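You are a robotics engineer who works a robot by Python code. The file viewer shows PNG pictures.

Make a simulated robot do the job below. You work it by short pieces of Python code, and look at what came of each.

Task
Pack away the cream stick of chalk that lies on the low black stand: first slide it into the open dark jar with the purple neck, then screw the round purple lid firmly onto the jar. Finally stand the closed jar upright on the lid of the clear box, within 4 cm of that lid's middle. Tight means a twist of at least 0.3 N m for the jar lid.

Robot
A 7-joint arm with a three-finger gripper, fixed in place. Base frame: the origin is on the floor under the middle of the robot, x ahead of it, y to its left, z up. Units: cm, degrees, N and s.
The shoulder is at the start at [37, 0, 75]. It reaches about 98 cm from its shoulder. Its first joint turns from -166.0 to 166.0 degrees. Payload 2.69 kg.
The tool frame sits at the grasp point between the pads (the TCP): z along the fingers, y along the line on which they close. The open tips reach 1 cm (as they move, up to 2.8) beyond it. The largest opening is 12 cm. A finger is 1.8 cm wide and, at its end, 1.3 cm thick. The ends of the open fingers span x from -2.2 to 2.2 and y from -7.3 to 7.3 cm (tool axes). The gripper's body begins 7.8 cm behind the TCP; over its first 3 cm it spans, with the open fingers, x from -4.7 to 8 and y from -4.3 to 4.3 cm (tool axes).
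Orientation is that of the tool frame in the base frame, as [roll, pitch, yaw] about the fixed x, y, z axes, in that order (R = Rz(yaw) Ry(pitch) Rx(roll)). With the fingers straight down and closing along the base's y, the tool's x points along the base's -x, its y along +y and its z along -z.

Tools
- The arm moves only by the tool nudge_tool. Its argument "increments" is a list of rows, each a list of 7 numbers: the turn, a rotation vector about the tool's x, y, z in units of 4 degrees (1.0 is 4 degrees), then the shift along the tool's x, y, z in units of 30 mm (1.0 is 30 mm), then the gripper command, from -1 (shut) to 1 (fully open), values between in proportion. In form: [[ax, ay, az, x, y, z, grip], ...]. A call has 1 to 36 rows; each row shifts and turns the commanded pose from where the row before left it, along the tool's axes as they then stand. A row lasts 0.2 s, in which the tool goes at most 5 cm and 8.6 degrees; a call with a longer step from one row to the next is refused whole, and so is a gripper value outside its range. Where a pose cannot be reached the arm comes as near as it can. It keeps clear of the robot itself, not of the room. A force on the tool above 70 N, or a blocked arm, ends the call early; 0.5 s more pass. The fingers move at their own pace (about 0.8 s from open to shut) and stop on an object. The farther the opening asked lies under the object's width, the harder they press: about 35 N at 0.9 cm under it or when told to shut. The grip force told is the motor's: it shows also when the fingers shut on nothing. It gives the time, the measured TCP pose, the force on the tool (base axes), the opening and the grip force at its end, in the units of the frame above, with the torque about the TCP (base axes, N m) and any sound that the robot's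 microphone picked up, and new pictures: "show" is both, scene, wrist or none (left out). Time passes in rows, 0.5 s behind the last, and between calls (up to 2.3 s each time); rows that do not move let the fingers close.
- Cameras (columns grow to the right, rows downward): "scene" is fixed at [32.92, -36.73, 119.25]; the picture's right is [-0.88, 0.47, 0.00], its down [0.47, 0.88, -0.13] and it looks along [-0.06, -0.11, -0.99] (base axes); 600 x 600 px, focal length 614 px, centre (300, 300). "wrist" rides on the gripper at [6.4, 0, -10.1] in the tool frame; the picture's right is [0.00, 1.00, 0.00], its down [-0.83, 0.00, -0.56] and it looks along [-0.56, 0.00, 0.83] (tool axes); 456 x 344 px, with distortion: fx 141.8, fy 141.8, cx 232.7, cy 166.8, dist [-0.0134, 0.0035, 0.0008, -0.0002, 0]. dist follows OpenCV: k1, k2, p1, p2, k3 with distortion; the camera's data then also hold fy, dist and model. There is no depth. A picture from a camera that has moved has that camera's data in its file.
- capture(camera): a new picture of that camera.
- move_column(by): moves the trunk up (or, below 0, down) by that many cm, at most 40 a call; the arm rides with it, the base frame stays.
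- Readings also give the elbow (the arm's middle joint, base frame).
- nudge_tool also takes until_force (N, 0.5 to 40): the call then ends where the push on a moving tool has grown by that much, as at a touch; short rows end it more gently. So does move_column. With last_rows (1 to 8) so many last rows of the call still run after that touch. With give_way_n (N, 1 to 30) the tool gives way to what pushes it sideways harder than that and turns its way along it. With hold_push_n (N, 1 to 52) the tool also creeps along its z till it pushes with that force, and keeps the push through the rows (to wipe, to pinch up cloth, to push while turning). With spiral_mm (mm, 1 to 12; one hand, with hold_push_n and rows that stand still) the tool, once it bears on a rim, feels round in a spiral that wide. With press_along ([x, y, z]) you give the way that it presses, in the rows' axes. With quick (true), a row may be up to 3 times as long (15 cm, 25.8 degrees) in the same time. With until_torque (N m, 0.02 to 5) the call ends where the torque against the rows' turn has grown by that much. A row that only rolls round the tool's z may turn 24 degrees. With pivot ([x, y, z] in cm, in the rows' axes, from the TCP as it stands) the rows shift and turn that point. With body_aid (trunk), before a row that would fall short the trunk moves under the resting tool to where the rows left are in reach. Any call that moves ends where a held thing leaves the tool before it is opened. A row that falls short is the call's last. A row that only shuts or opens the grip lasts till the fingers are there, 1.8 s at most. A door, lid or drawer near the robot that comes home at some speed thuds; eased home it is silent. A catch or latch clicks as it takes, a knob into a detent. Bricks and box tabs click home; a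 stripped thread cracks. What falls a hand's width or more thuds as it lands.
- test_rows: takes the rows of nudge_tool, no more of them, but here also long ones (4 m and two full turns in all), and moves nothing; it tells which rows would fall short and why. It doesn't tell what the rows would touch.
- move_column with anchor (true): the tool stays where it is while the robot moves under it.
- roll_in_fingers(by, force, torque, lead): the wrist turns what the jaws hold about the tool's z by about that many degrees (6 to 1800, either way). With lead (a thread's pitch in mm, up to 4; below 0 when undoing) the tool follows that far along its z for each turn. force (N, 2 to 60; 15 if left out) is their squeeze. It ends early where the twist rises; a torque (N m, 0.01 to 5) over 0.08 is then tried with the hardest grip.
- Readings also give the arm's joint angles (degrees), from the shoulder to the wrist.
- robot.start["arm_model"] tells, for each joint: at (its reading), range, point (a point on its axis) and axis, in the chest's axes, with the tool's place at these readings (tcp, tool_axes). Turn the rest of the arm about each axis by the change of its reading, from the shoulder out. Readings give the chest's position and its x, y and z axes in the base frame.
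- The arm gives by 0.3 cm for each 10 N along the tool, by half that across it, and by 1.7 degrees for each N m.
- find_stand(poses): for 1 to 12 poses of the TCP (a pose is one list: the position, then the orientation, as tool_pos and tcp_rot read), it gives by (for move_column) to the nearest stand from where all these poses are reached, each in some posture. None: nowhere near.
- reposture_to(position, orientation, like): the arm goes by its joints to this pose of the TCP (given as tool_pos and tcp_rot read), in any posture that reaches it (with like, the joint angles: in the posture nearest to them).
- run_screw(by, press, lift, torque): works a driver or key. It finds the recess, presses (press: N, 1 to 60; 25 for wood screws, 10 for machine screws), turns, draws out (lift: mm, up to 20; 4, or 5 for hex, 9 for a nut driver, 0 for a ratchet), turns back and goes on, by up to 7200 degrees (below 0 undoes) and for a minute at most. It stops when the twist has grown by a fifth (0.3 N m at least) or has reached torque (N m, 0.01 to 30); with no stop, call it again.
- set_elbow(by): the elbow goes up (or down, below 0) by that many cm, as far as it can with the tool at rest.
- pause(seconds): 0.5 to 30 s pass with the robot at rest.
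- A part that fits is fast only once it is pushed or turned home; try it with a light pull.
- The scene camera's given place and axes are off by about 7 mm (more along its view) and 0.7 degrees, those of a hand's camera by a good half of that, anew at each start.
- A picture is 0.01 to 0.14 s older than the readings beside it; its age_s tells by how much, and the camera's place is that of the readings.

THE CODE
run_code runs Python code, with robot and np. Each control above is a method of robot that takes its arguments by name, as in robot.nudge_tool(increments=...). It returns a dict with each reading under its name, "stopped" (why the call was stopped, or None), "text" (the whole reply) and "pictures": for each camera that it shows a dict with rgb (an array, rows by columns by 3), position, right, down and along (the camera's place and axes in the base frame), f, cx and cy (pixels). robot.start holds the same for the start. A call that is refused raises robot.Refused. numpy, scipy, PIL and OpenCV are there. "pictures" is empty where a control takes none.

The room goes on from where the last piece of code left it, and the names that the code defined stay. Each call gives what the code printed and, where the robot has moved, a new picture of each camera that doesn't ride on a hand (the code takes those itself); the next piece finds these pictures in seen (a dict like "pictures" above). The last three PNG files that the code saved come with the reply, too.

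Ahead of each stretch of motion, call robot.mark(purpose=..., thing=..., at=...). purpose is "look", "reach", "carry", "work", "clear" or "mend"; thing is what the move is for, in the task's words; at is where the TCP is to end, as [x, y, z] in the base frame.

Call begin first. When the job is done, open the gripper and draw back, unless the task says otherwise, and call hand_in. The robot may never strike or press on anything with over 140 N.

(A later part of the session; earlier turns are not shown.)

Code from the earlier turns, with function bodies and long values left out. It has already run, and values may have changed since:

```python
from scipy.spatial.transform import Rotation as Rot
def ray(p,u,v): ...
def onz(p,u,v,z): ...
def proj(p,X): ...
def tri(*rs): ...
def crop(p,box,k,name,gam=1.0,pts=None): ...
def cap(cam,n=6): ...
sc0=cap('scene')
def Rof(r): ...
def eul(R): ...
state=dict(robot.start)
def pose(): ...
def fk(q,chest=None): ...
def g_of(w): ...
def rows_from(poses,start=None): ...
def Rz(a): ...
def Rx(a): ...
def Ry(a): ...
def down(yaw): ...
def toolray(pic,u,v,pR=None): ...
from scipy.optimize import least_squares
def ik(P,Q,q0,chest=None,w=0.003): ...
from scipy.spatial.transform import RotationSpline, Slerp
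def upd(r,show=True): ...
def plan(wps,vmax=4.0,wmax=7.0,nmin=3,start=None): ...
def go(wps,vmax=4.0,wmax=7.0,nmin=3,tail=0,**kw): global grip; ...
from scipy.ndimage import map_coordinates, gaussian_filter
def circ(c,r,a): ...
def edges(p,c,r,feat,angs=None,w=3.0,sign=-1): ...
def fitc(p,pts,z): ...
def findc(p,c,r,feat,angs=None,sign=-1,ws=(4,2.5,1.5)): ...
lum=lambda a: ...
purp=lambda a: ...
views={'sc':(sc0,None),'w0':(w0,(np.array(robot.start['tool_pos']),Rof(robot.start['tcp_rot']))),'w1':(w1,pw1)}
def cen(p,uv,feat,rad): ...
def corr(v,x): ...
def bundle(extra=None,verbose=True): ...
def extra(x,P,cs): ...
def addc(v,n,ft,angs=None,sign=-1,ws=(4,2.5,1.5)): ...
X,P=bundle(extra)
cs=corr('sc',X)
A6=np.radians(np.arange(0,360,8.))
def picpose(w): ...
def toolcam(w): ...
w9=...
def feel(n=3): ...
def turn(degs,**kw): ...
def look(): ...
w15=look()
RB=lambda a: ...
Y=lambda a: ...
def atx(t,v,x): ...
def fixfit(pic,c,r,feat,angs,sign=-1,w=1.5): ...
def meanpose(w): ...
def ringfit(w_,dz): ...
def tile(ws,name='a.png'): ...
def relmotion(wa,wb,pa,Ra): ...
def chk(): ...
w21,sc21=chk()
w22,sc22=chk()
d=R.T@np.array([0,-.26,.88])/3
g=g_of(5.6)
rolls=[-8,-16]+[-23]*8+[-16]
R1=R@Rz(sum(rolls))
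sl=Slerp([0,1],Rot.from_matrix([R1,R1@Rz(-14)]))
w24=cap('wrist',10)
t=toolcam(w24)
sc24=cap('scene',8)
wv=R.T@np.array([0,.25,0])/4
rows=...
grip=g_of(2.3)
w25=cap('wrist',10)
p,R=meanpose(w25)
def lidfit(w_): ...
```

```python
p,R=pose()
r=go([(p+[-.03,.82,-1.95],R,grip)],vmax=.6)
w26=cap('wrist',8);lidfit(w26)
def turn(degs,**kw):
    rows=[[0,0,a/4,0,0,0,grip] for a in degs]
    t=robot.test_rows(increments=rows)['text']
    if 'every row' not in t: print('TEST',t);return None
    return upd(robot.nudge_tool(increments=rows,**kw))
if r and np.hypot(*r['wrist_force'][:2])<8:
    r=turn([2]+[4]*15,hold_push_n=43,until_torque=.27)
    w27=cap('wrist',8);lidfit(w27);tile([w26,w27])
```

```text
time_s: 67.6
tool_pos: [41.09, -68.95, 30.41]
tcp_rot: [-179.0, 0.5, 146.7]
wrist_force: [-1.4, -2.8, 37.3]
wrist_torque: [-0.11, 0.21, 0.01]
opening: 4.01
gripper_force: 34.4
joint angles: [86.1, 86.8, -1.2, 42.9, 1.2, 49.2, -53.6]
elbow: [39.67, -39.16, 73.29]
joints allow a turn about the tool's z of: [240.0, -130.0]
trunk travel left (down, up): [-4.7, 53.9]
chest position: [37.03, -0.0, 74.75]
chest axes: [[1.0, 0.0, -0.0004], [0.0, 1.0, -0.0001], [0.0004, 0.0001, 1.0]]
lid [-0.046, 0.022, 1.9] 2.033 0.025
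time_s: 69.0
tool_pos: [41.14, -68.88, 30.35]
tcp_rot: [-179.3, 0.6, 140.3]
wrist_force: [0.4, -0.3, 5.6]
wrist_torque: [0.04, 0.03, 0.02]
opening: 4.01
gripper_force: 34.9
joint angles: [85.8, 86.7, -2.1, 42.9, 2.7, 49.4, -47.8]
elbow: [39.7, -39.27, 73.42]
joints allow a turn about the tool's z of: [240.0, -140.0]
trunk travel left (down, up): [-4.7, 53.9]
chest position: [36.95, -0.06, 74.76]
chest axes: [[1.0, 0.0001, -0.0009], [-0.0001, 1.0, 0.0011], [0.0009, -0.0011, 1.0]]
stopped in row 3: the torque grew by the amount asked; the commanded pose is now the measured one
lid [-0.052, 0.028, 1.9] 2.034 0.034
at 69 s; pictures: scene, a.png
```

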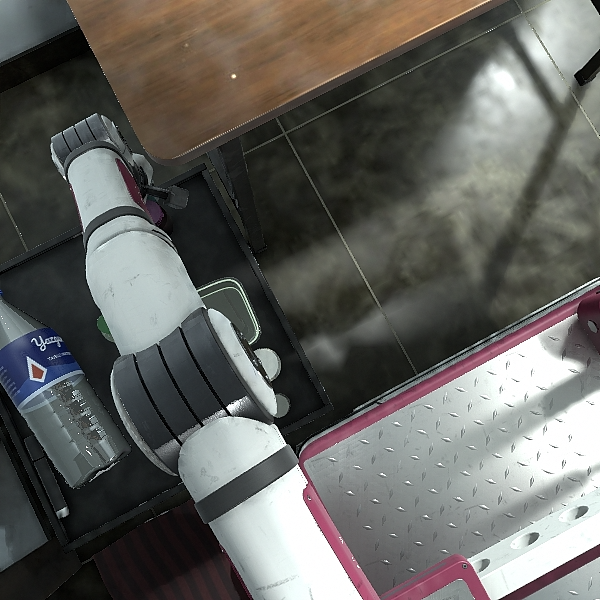

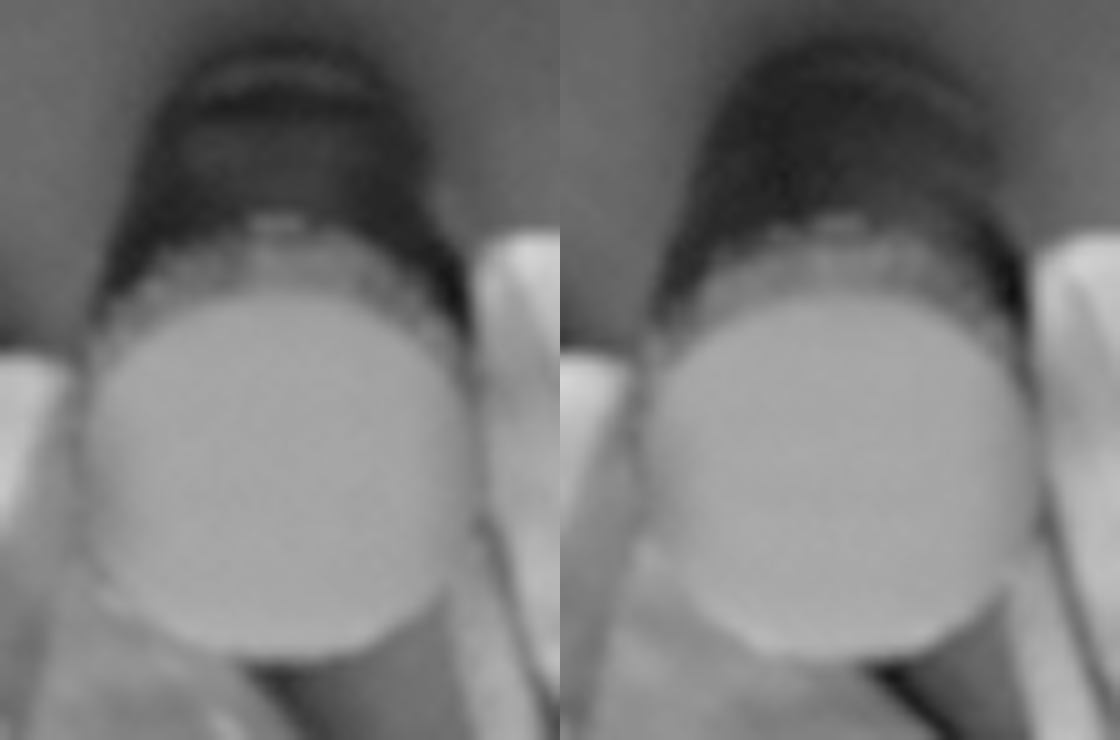

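```python
p,R=pose()
r=go([(p+[-.03,.52,-1.9],R,grip)],vmax=.6)
if r and np.hypot(*r['wrist_force'][:2])<8:
    r=turn([2]+[4]*7,hold_push_n=46.5,until_torque=.38)
    w28=cap('wrist',8);lidfit(w28);tile([w27,w28])
    for _ in range(3):
        r=upd(robot.pause(seconds=.5),False);print(r['time_s'],r['mean force'],r['wrist_torque'],r['tool_pos'],r['tcp_rot'])
```

```text
time_s: 69.9
tool_pos: [41.14, -68.88, 30.31]
tcp_rot: [-179.0, 0.7, 140.4]
wrist_force: [1.8, 3.1, 40.0]
wrist_torque: [0.31, -0.04, 0.04]
opening: 4.01
gripper_force: 35.1
joint angles: [85.8, 86.9, -2.1, 42.8, 2.7, 49.1, -47.9]
elbow: [39.8, -39.05, 73.54]
joints allow a turn about the tool's z of: [240.0, -140.0]
trunk travel left (down, up): [-4.7, 53.9]
chest position: [37.02, 0.06, 74.89]
chest axes: [[1.0, 0.0, -0.0004], [0.0, 1.0, -0.0002], [0.0004, 0.0002, 1.0]]
time_s: 72.7
tool_pos: [41.02, -69.35, 30.36]
tcp_rot: [-179.3, 1.7, 111.0]
wrist_force: [-0.3, 0.7, 46.7]
wrist_torque: [0.09, 0.12, 0.23]
opening: 4.01
gripper_force: 35.3
joint angles: [84.1, 87.4, -7.0, 42.2, 9.0, 49.0, -21.2]
elbow: [40.59, -39.07, 72.84]
joints allow a turn about the tool's z of: [210.0, -170.0]
trunk travel left (down, up): [-4.7, 53.9]
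chest position: [37.01, 0.09, 74.89]
chest axes: [[1.0, 0.0, -0.0002], [0.0, 1.0, -0.0005], [0.0002, 0.0005, 1.0]]
lid [-0.065, 0.027, 1.9] 2.025 0.025
73.2 [0.0, 0.3, 46.52] [0.02, 0.15, 0.07] [41.03, -69.35, 30.36] [-179.4, 1.7, 110.4]
73.7 [-0.77, -0.26, 46.57] [-0.05, 0.06, 0.01] [41.04, -69.34, 30.36] [-179.2, 1.6, 110.2]
74.2 [-0.61, -0.6, 46.84] [0.0, 0.1, 0.04] [41.05, -69.34, 30.36] [-179.2, 1.6, 110.2]
at 74 s; pictures: scene, a.png
```

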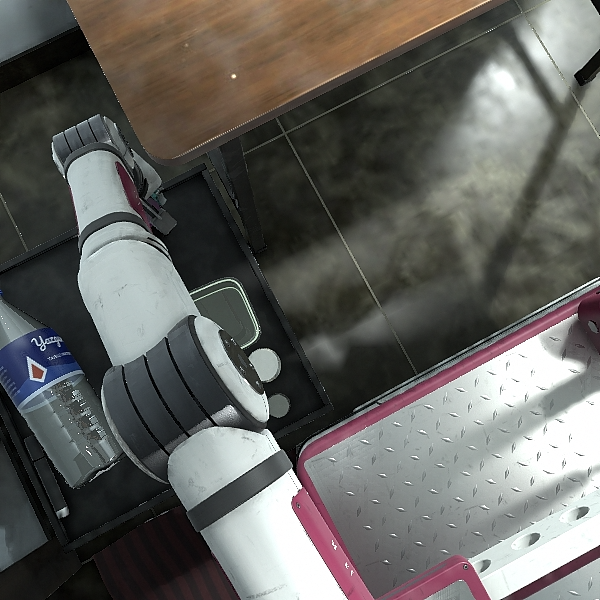

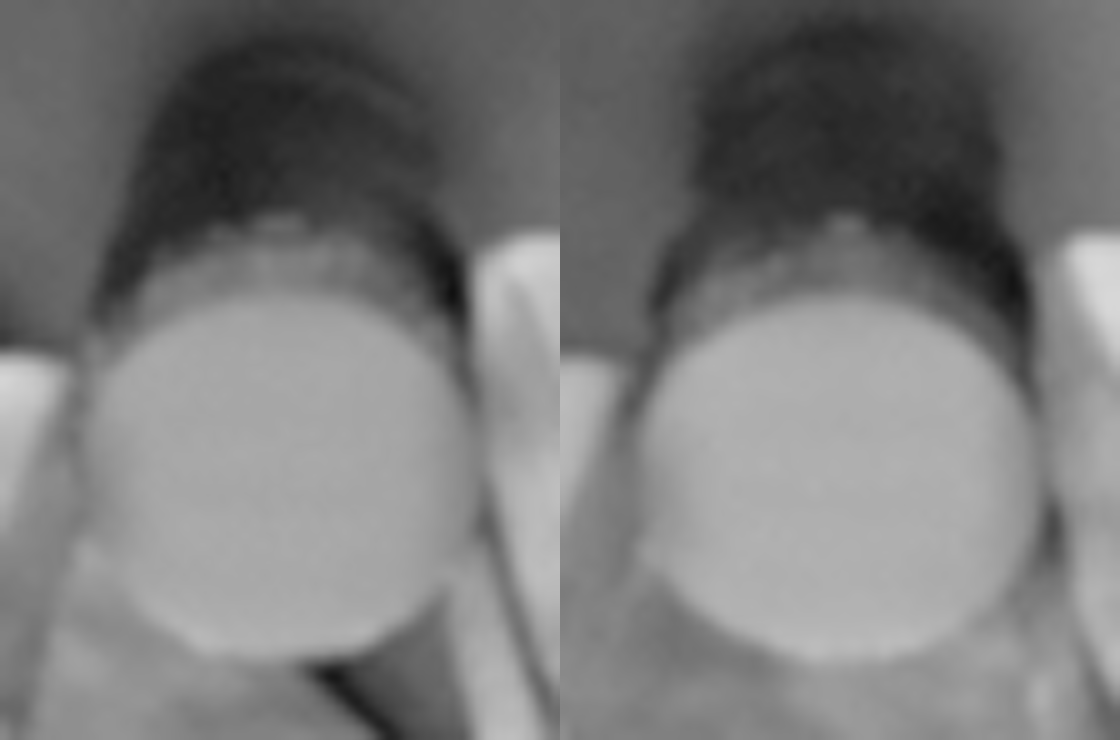

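```python
p,R=pose()
robot.mark(purpose='work',thing='round purple lid',at=[41.05,-69.3,31.3])
d=R.T@np.array([0.02,-.72,2.35])/3
g=g_of(5.2)
rows=[[0,0,0,*(d*a),grip] for a in (.15,.25,.25,.22,.13)]+[[0,0,0,0,0,0,g]]
Rt=Rx(.4)@down(eul(R)[2]+180);sl=Slerp([0,1],Rot.from_matrix([R,Rt]))
rows+=rows_from([(p+np.array([0,0,1.35])*u_,sl(u_).as_matrix(),g) for u_ in (.3,.75,1)],(p,R))
print(robot.test_rows(increments=rows)['text'])
r=upd(robot.nudge_tool(increments=rows));grip=g
w29=cap('wrist',10);p,R=meanpose(w29);print(p,eul(R),R[:,2].round(4).tolist(),fk(np.array(state['joint angles']))[0]-[0,0,.35])
t=toolcam(w29)
for z in (p[2]-28.7,p[2]-28.5,p[2]-28.3): print(findc(t,np.array([0,0,z]),2.06,Y,ws=(3,2,1.5))[:3])
crop(w29,(175,95,295,200),10,'a.png',0.5,proj(t,circ([-.04,0,p[2]-28.5],2.06,A6)))
```

```text
every row is in reach
time_s: 76.4
tool_pos: [41.08, -69.37, 31.74]
tcp_rot: [179.6, -1.3, 109.8]
wrist_force: [-0.1, -0.9, -1.3]
wrist_torque: [0.04, 0.02, 0.0]
opening: 5.18
gripper_force: 0.0
joint angles: [84.4, 88.0, -7.3, 37.6, 9.0, 55.9, -19.8]
elbow: [40.48, -39.2, 72.41]
joints allow a turn about the tool's z of: [200.0, -160.0]
trunk travel left (down, up): [-4.7, 53.9]
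chest position: [37.09, -0.11, 74.79]
chest axes: [[1.0, 0.0, -0.001], [0.0, 1.0, 0.0013], [0.001, -0.0013, 1.0]]
[ 41.05 -69.26  31.76] [179.49  -1.29 109.9 ] [0.0007, 0.0242, -0.9997] [ 41.12 -69.4   31.71]
(array([-0.11,  0.07,  3.06]), np.float64(2.0457646603993997), np.float64(0.032102763635750105))
(array([-0.21,  0.07,  3.26]), np.float64(2.076159689970086), np.float64(0.032712023048720944))
(array([-0.32,  0.07,  3.46]), np.float64(2.1077298999992196), np.float64(0.033009846269463135))
at 76 s; pictures: scene, a.png
```

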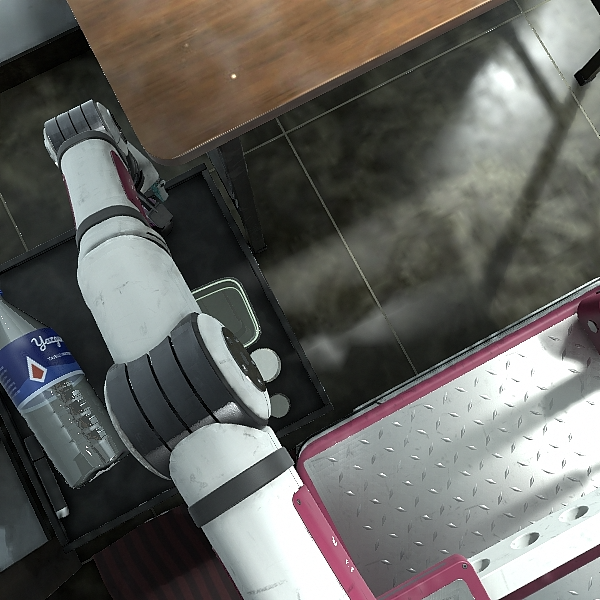

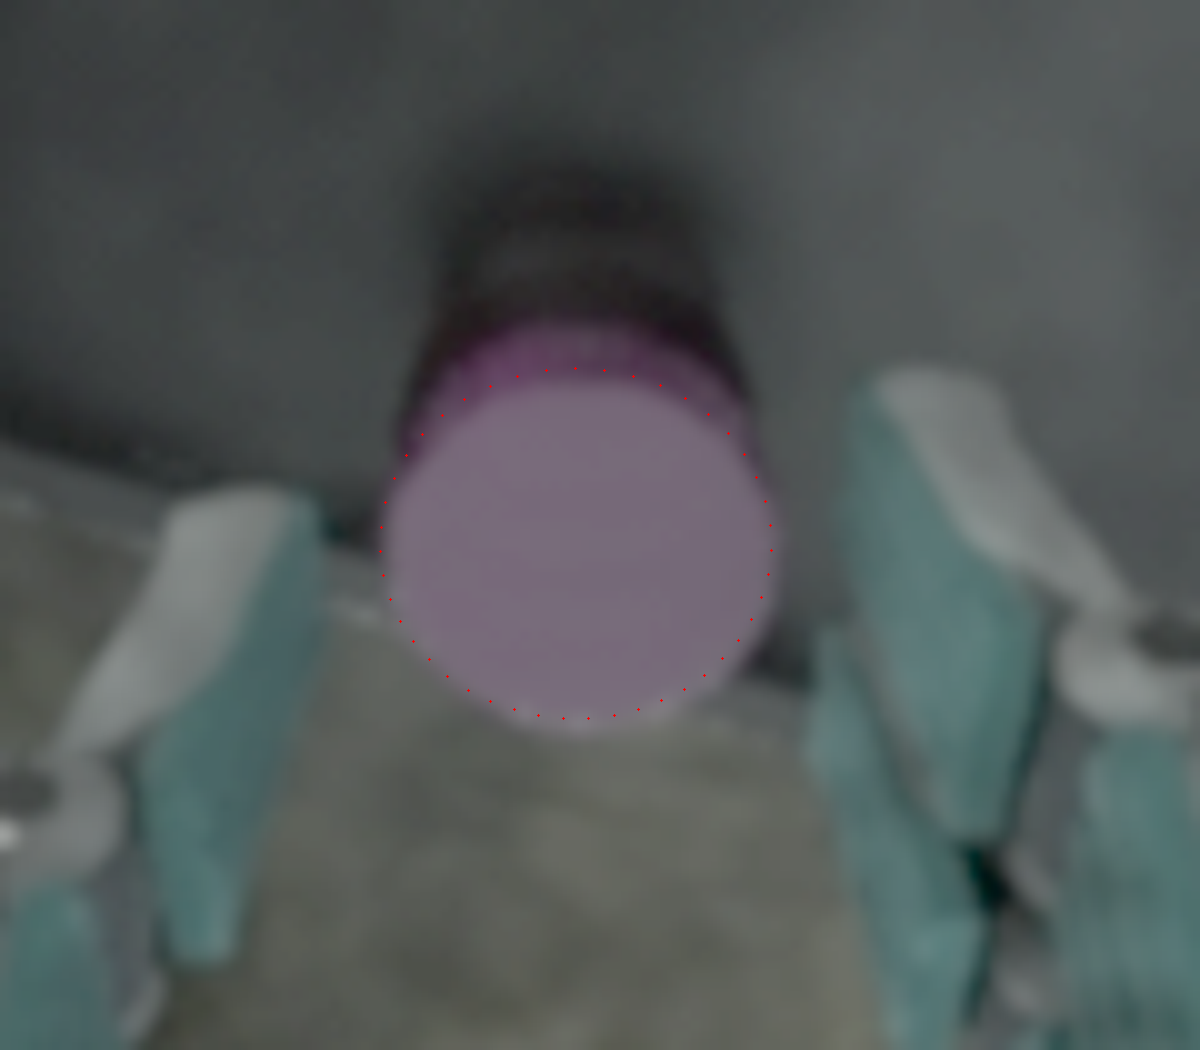

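```python
g=g_of(2.0);grip=g
rows=[[0,0,0,-.11/3,.06/3,0,g_of(3.8)],[0,0,0,0,0,0,g]]+[[0,0,0,0,0,.15/3,g]]*6
r=upd(robot.nudge_tool(increments=rows,until_force=4))
w30=cap('wrist',8);p,R=meanpose(w30);print(p,eul(R))
crop(w30,(175,95,295,200),10,'a.png',0.5,proj(toolcam(w30),circ([-.04,0,2.8],2.06,A6)))
```

```text
time_s: 78.5
tool_pos: [41.27, -69.39, 31.52]
tcp_rot: [179.4, -1.1, 109.8]
wrist_force: [-0.6, -0.2, 0.7]
wrist_torque: [-0.01, 0.02, 0.0]
opening: 1.97
gripper_force: 0.0
joint angles: [84.4, 88.6, -7.2, 36.7, 9.1, 56.2, -19.7]
elbow: [40.22, -38.9, 72.23]
joints allow a turn about the tool's z of: [200.0, -160.0]
trunk travel left (down, up): [-4.7, 53.9]
chest position: [37.09, -0.1, 74.79]
chest axes: [[1.0, 0.0, -0.001], [0.0, 1.0, 0.0013], [0.001, -0.0013, 1.0]]
stopped in row 6: the force on the tool changed by as much as was asked; the commanded pose now lies on the row's line, as far along as the tool got
[ 41.25 -69.37  31.57] [179.3   -1.08 109.89]
at 78 s; pictures: scene, a.png
```

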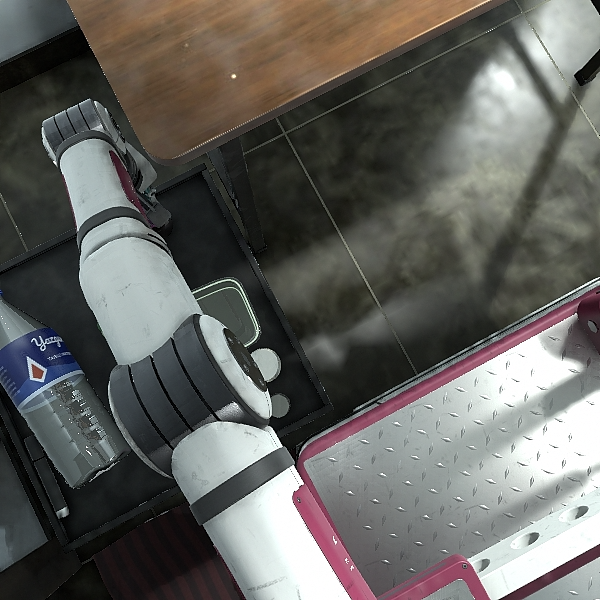

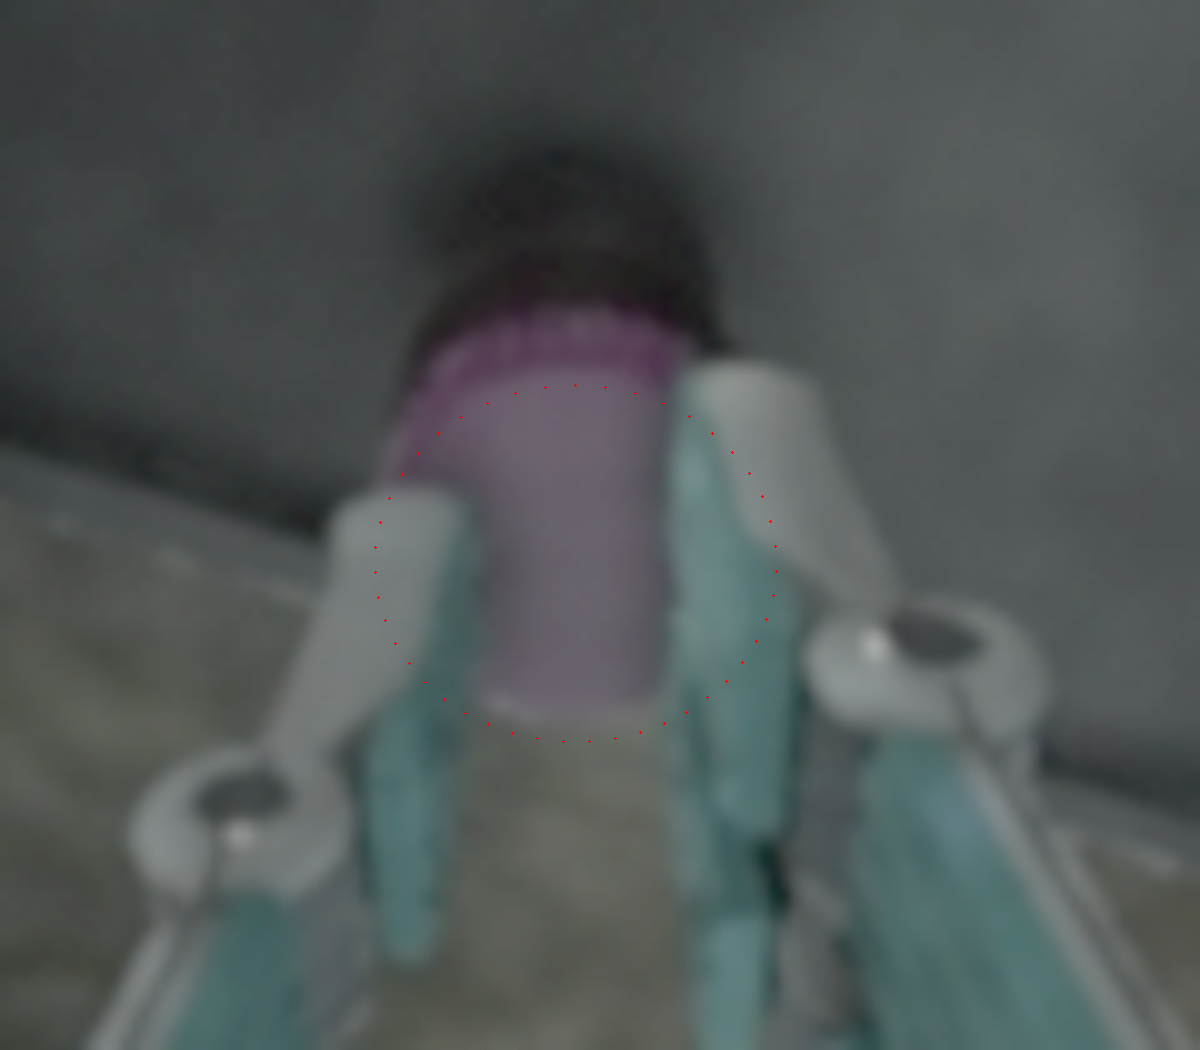

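```python
p,R=pose()
r=go([(p+[-.03,.88,-2.75],R,grip)],vmax=.6)
w31=cap('wrist',8);p,R=meanpose(w31);print(p,eul(R),R[:,2].round(4).tolist())
crop(w31,(175,95,295,200),10,'a.png',0.5,proj(toolcam(w31),circ([-.04,0,3.0],2.06,A6)))
```

```text
time_s: 79.9
tool_pos: [41.1, -69.36, 31.3]
tcp_rot: [179.5, -0.1, 110.0]
wrist_force: [1.4, 0.8, 51.0]
wrist_torque: [0.14, -0.11, 0.03]
opening: 1.96
gripper_force: 1.4
joint angles: [84.4, 88.1, -7.0, 38.5, 9.3, 54.0, -20.2]
elbow: [40.39, -39.19, 72.55]
joints allow a turn about the tool's z of: [200.0, -160.0]
trunk travel left (down, up): [-4.7, 53.9]
chest position: [36.95, 0.16, 75.0]
chest axes: [[1.0, 0.0, -0.0002], [0.0, 1.0, -0.0006], [0.0002, 0.0006, 1.0]]
[ 41.09 -69.36  31.38] [179.49  -0.07 110.04] [0.008, 0.0042, -1.0]
at 80 s; pictures: scene, a.png
```

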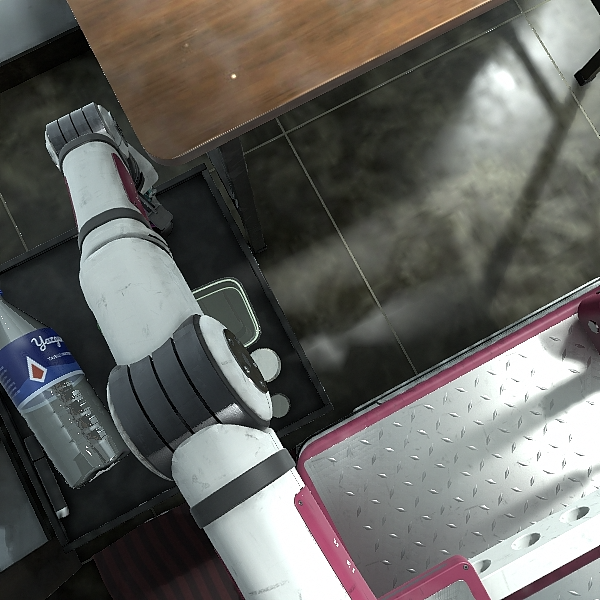

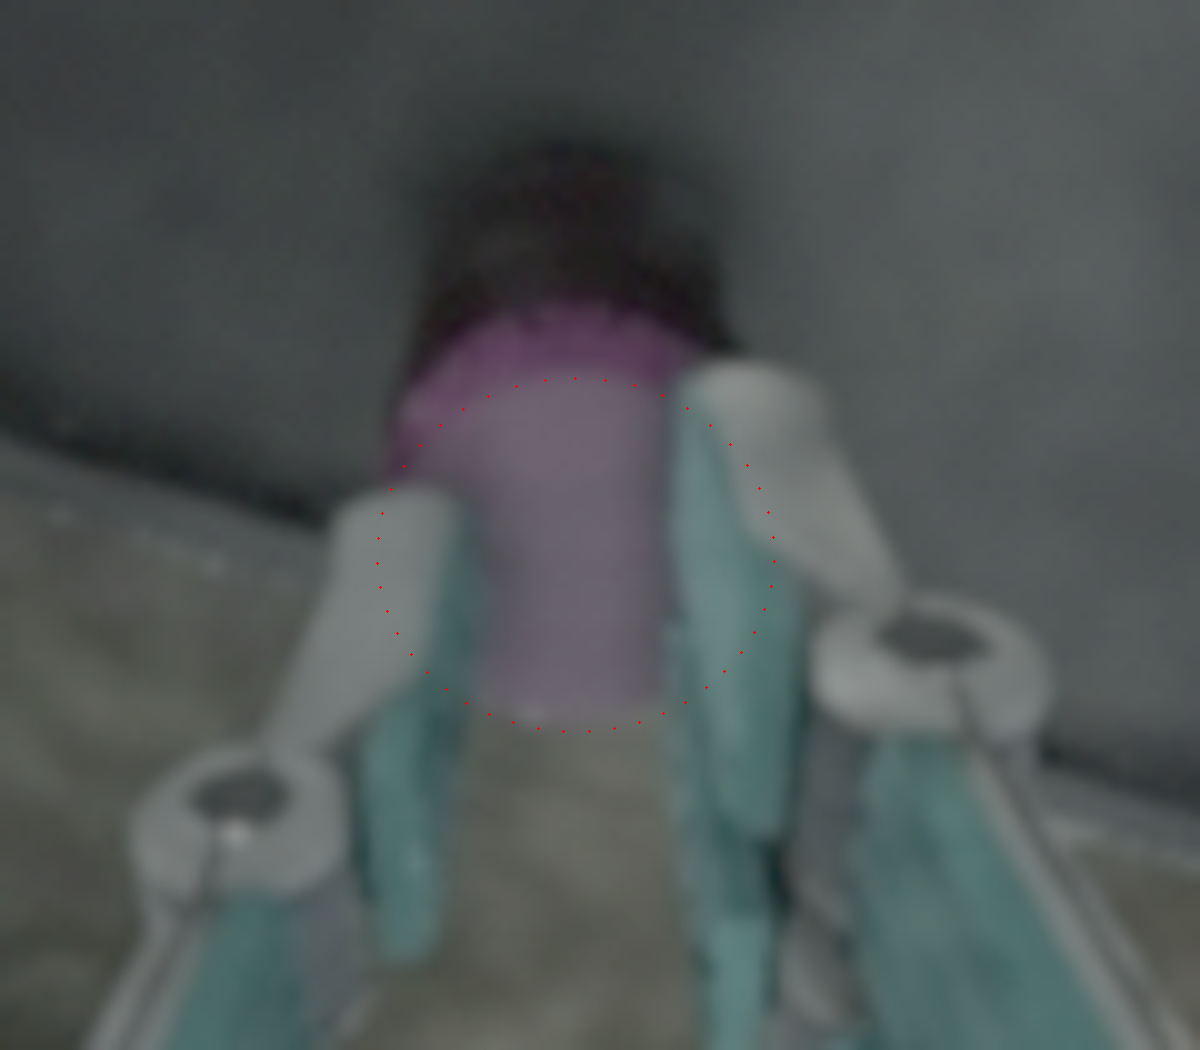

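```python
p,R=pose()
r=go([(p+[0,.2,-.6],R,grip)],vmax=.4,nmin=2)
if r and 55<r['wrist_force'][2]<67:
    r=turn([1.5]+[3]*11,until_torque=.42)
    w32=cap('wrist',8);p,R=meanpose(w32);print(p,eul(R),R[:,2].round(4).tolist())
    crop(w32,(175,95,295,200),10,'a.png',0.5,proj(toolcam(w32),circ([-.04,0,3.0],2.06,A6)))
```

```text
time_s: 80.5
tool_pos: [41.09, -69.35, 31.29]
tcp_rot: [179.5, 0.0, 110.1]
wrist_force: [1.4, 1.9, 62.7]
wrist_torque: [0.19, -0.1, 0.01]
opening: 2.07
gripper_force: 2.4
joint angles: [84.4, 88.1, -7.0, 38.7, 9.3, 53.7, -20.3]
elbow: [40.39, -39.19, 72.55]
joints allow a turn about the tool's z of: [200.0, -160.0]
trunk travel left (down, up): [-4.7, 53.9]
chest position: [36.93, 0.19, 75.01]
chest axes: [[1.0, 0.0, 0.0], [0.0, 1.0, -0.0011], [0.0, 0.0011, 1.0]]
time_s: 84.6
tool_pos: [41.29, -69.31, 31.33]
tcp_rot: [179.6, 0.3, 76.2]
wrist_force: [-0.8, 0.7, 62.4]
wrist_torque: [0.07, -0.12, 0.24]
opening: 2.0
gripper_force: 2.0
joint angles: [82.6, 87.9, -12.1, 39.9, 15.6, 53.1, 11.2]
elbow: [41.15, -39.06, 72.45]
joints allow a turn about the tool's z of: [170.0, -200.0]
trunk travel left (down, up): [-4.7, 53.9]
chest position: [36.93, 0.19, 75.0]
chest axes: [[1.0, 0.0, 0.0001], [0.0, 1.0, -0.0011], [-0.0001, 0.0011, 1.0]]
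[ 41.23 -69.33  31.28] [179.54   0.25  76.29] [0.0067, -0.0062, -1.0]
at 85 s; pictures: scene, a.png
```

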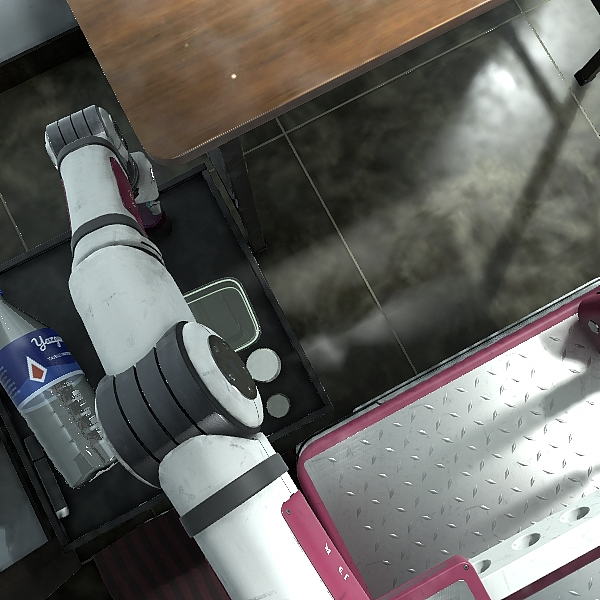

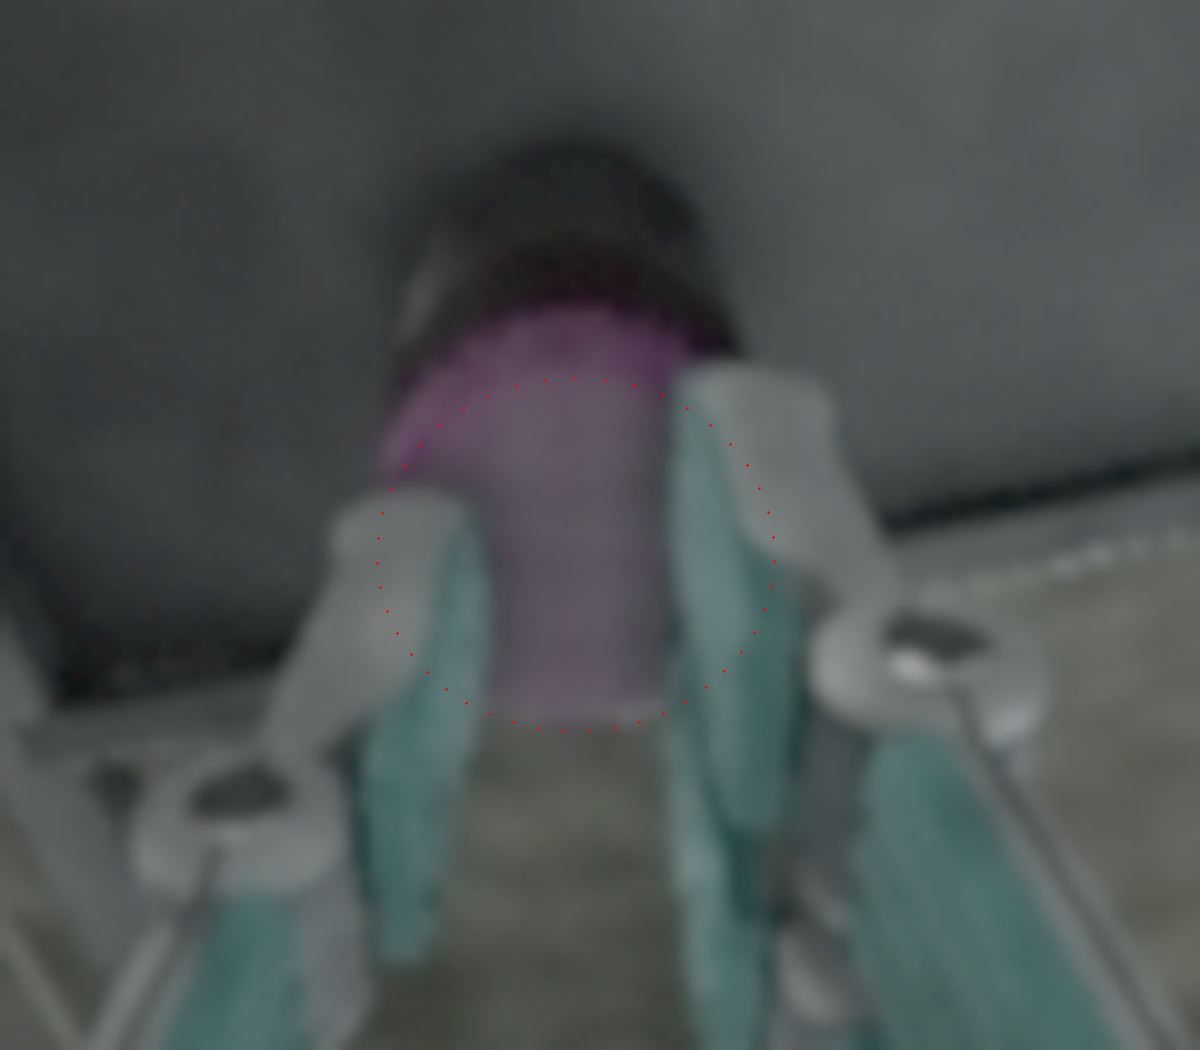

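```python
r=upd(robot.pause(seconds=1.5),False);print(r['mean force'],r['wrist_torque'],r['tcp_rot'])
r=turn([2]+[4]*3,until_torque=.37)
```

```text
[-0.77, 0.2, 61.8] [0.06, -0.05, 0.02] [179.6, 0.2, 75.9]
time_s: 87.3
tool_pos: [41.28, -69.42, 31.41]
tcp_rot: [179.6, 0.1, 69.8]
wrist_force: [0.2, 0.9, 8.4]
wrist_torque: [0.02, 0.0, 0.04]
opening: 1.96
gripper_force: 0.0
joint angles: [82.3, 87.6, -13.0, 39.9, 16.8, 53.4, 17.3]
elbow: [41.41, -38.96, 72.55]
joints allow a turn about the tool's z of: [160.0, -210.0]
trunk travel left (down, up): [-4.7, 53.9]
chest position: [37.12, -0.15, 74.83]
chest axes: [[1.0, 0.0, -0.0009], [0.0, 1.0, 0.001], [0.0009, -0.001, 1.0]]
stopped in row 3: the torque grew by the amount asked; the commanded pose is now the measured one
at 87 s; pictures: scene
```

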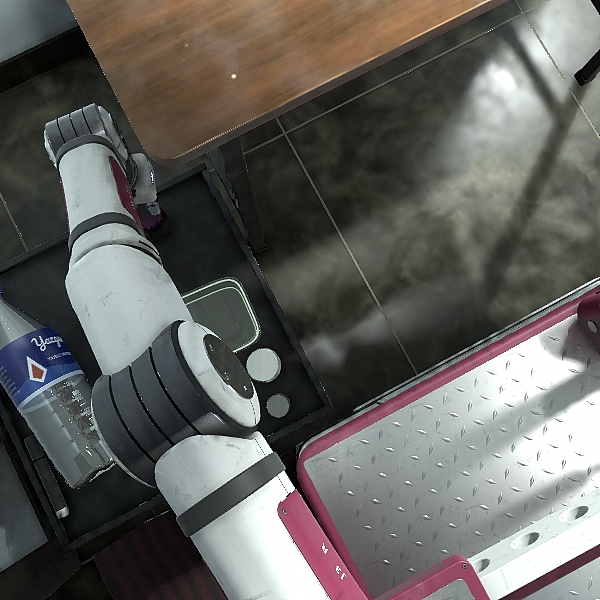

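```python
def rrect(x,z,n=120):
    cx,cy,a,b,r_,th=x;pts=[]
    for k,(sx,sy) in enumerate(((1,1),(-1,1),(-1,-1),(1,-1))):
        for t in np.linspace(0,90,8): pts.append([sx*(a-r_)+r_*np.cos(np.radians(t+90*k)),sy*(b-r_)+r_*np.sin(np.radians(t+90*k))])
    for t in np.linspace(-1,1,15): pts+=[[t*(a-r_),b],[t*(a-r_),-b],[a,t*(b-r_)],[-a,t*(b-r_)]]
    pts=np.array(pts)@Rz(th)[:2,:2].T+[cx,cy];return np.c_[pts,np.full(len(pts),z)]
cams=[corr('sc',X),corr('w1',X),corr('w11',X)]
for w_ in (w15,w22,w32,w21):
    views['tmp']=(w_,picpose(w_));cams.append(corr('tmp',X))
del views['tmp']
ims=[]
for c_ in cams:
    I=np.sqrt(Y(c_['rgb'].astype(float)));ims.append(gaussian_filter(I,.9)-gaussian_filter(I,3.5))
def score(x,idx):
    s=0
    for i in idx:
        q=proj(cams[i],rrect(x[:6],x[6]));s+=map_coordinates(ims[i],[q[:,1],q[:,0]],order=1,mode='constant').clip(-1,2).mean()
    return s
from scipy.optimize import minimize
best=[]
for z in np.arange(23,27.1,.5):
    c0=onz(cs,206.3,324.6,z);r_=minimize(lambda x:-score(np.r_[x,z],[0]),[c0[0],c0[1],7.2,5.5,2,-5],method='Nelder-Mead',options=dict(initial_simplex=np.array([c0[0],c0[1],7.2,5.5,2,-5])+np.vstack([np.zeros(6),np.diag([.1,.1,.1,.1,.3,1])])))
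    x=np.r_[r_.x,z];best.append((score(x,range(1,7)),x));print(x,round(-r_.fun,2),round(best[-1][0],2))
bx=max(best,key=lambda b:b[0])[1]
crop(sc0,(140,265,280,385),7,'a.png',.7,list(proj(cs,rrect(bx[:6],bx[6])))+list(proj(cs,[bx[0],bx[1],bx[6]])))
crop(w15,(260,0,456,150),6,'b.png',.7,proj(cams[3],rrect(bx[:6],bx[6])))
crop(w22,(150,160,310,270),7,'c.png',.7,proj(cams[4],rrect(bx[:6],bx[6])))
```

```text
[ 41.49 -50.44   7.14   5.45   2.33  -3.66  23.  ] 2.0 0.35
[ 41.45 -50.31   7.11   5.44   2.49  -4.18  23.5 ] 2.0 0.48
[ 41.38 -50.27   7.16   5.38   2.58  -3.85  24.  ] 2.0 0.4
[ 41.39 -50.17   7.07   5.39   2.48  -4.18  24.5 ] 2.0 1.56
[ 41.37 -50.15   7.05   5.4    2.51  -4.03  25.  ] 2.0 2.39
[ 41.31 -50.02   7.08   5.35   2.54  -4.28  25.5 ] 2.0 0.57
[ 41.22 -49.99   7.02   5.35   2.65  -3.62  26.  ] 2.0 -0.31
[ 41.22 -49.92   6.93   5.37   2.67  -3.62  26.5 ] 2.0 -0.29
[ 41.17 -49.83   6.92   5.31   2.65  -3.36  27.  ] 2.0 0.07
at 87 s; pictures: a.png, b.png, c.png
```

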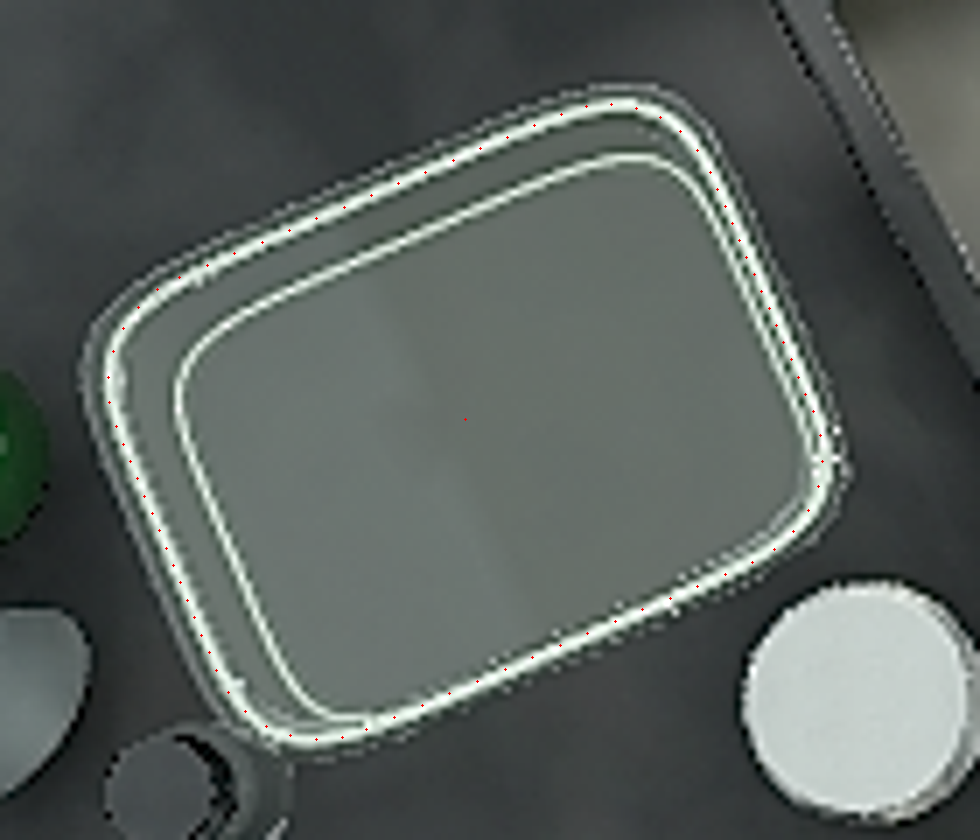

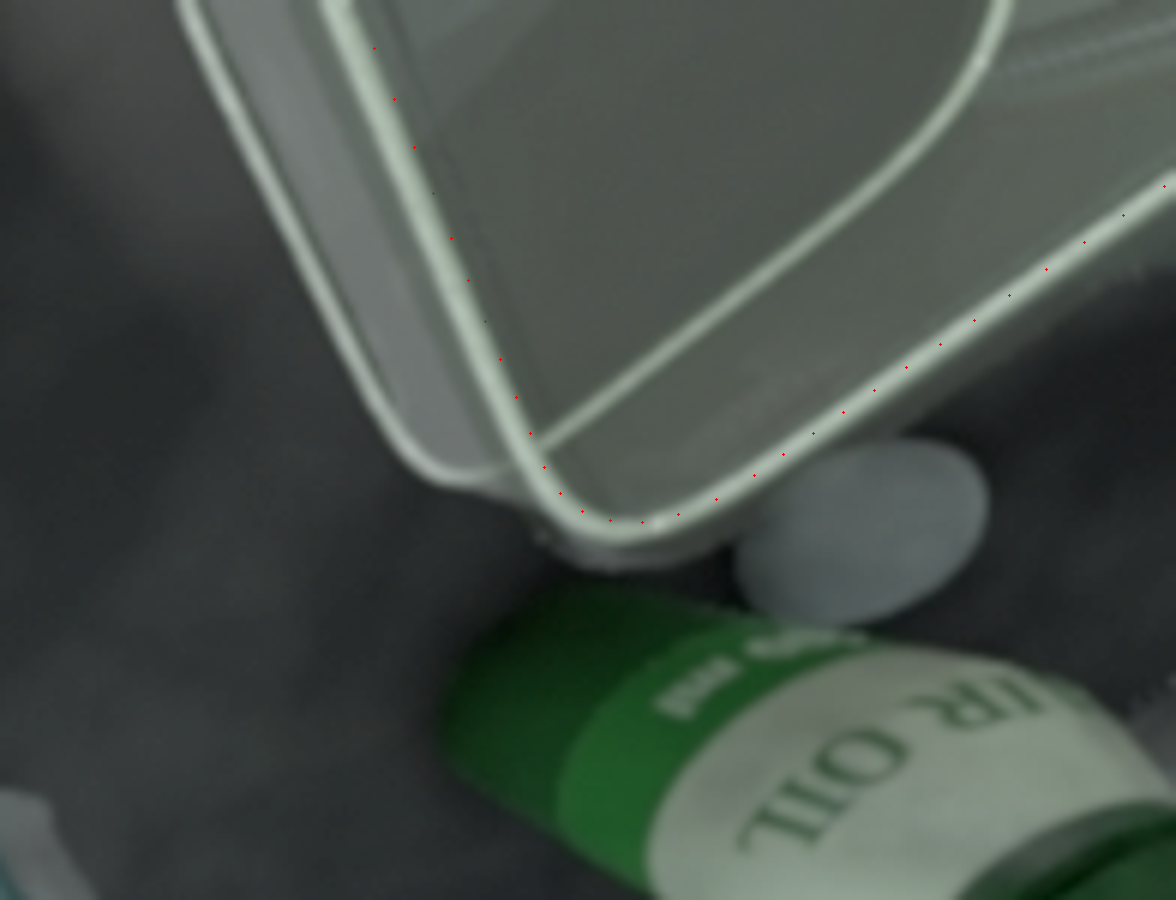

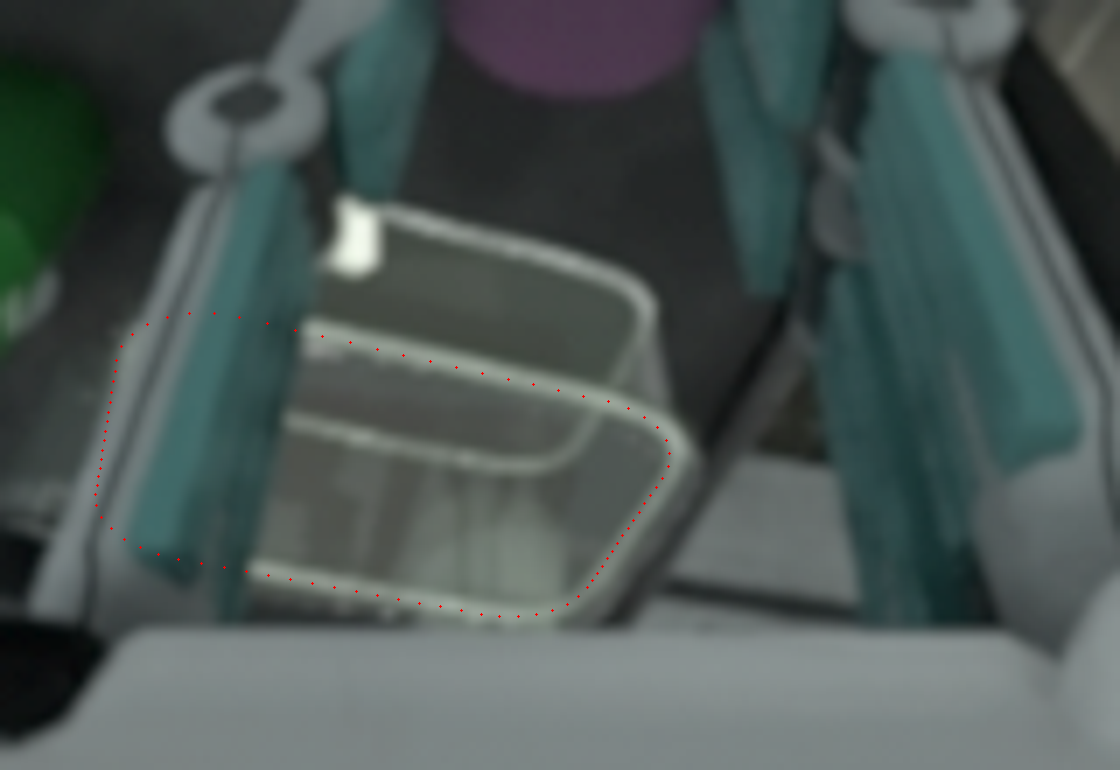

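```python
p,R=pose()
robot.mark(purpose='reach',thing='closed jar',at=[round(p[0],2),round(p[1],2),30.35])
g=g_of(5.5)
d=R.T@np.array([0,-.12,.8])/3
rows=[[0,0,0,*(d*.5),grip]]*2+[[0,0,0,0,0,0,grip],[0,0,0,0,0,0,g]]+[[0,0,0,0,0,a/3,g] for a in (.3,.45,.25)]
r=upd(robot.nudge_tool(increments=rows));grip=g
w33=cap('wrist',10);p,R=meanpose(w33);print(p,eul(R),R[:,2].round(4).tolist())
t=toolcam(w33)
c,rr,sd,e=findc(t,np.array([0,0,p[2]-28.5]),2.06,Y,ws=(4,2,1.5));print(c,rr,sd)
crop(w33,(175,95,295,200),10,'a.png',0.5,proj(t,circ(c,rr,A6)))
# is the lid level on the free-standing jar?
def tiltfit(w_,z):
    t=toolcam(w_);c,rr,sd,e=findc(t,np.array([-.15,0,z]),2.06,Y,ws=(3,2,1.5));D=np.array([ray(t,*uv)[1] for uv in e]);o=t['position']
    def f(x):
        n=np.array([x[3],x[4],1.]);C=np.array([x[0],x[1],z]);Xs=o+D*(((C-o)@n)/(D@n))[:,None];return np.linalg.norm(Xs-C,axis=1)-x[2]
    s=least_squares(f,[c[0],c[1],rr,0,0],loss='soft_l1',f_scale=.03);n=picpose(w_)[1]@np.array([s.x[3],s.x[4],1.]);return np.degrees(n[:2])
print('tilt',tiltfit(w9,1.9),tiltfit(w24,1.68),tiltfit(w29,3.2),tiltfit(w33,p[2]-28.5))
```

```text
time_s: 89.1
tool_pos: [41.07, -69.4, 31.08]
tcp_rot: [179.7, 0.0, 69.6]
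wrist_force: [0.3, -0.6, 0.3]
wrist_torque: [0.02, 0.0, 0.01]
opening: 5.44
gripper_force: 0.1
joint angles: [82.5, 88.6, -13.1, 38.5, 16.7, 54.0, 17.7]
elbow: [41.08, -38.9, 72.51]
joints allow a turn about the tool's z of: [160.0, -210.0]
trunk travel left (down, up): [-4.7, 53.9]
chest position: [37.13, -0.17, 74.86]
chest axes: [[1.0, 0.0, -0.001], [0.0, 1.0, 0.0013], [0.001, -0.0013, 1.0]]
[ 41.1  -69.44  31.06] [179.68   0.03  69.62] [0.0051, -0.0025, -1.0]
[ 0.26 -0.09  2.56] 2.0573307317506093 0.03134267562911593
tilt [-0.15 -0.76] [0.67 0.25] [2.55 0.32] [-0.08 -2.36]
at 89 s; pictures: scene, a.png
```

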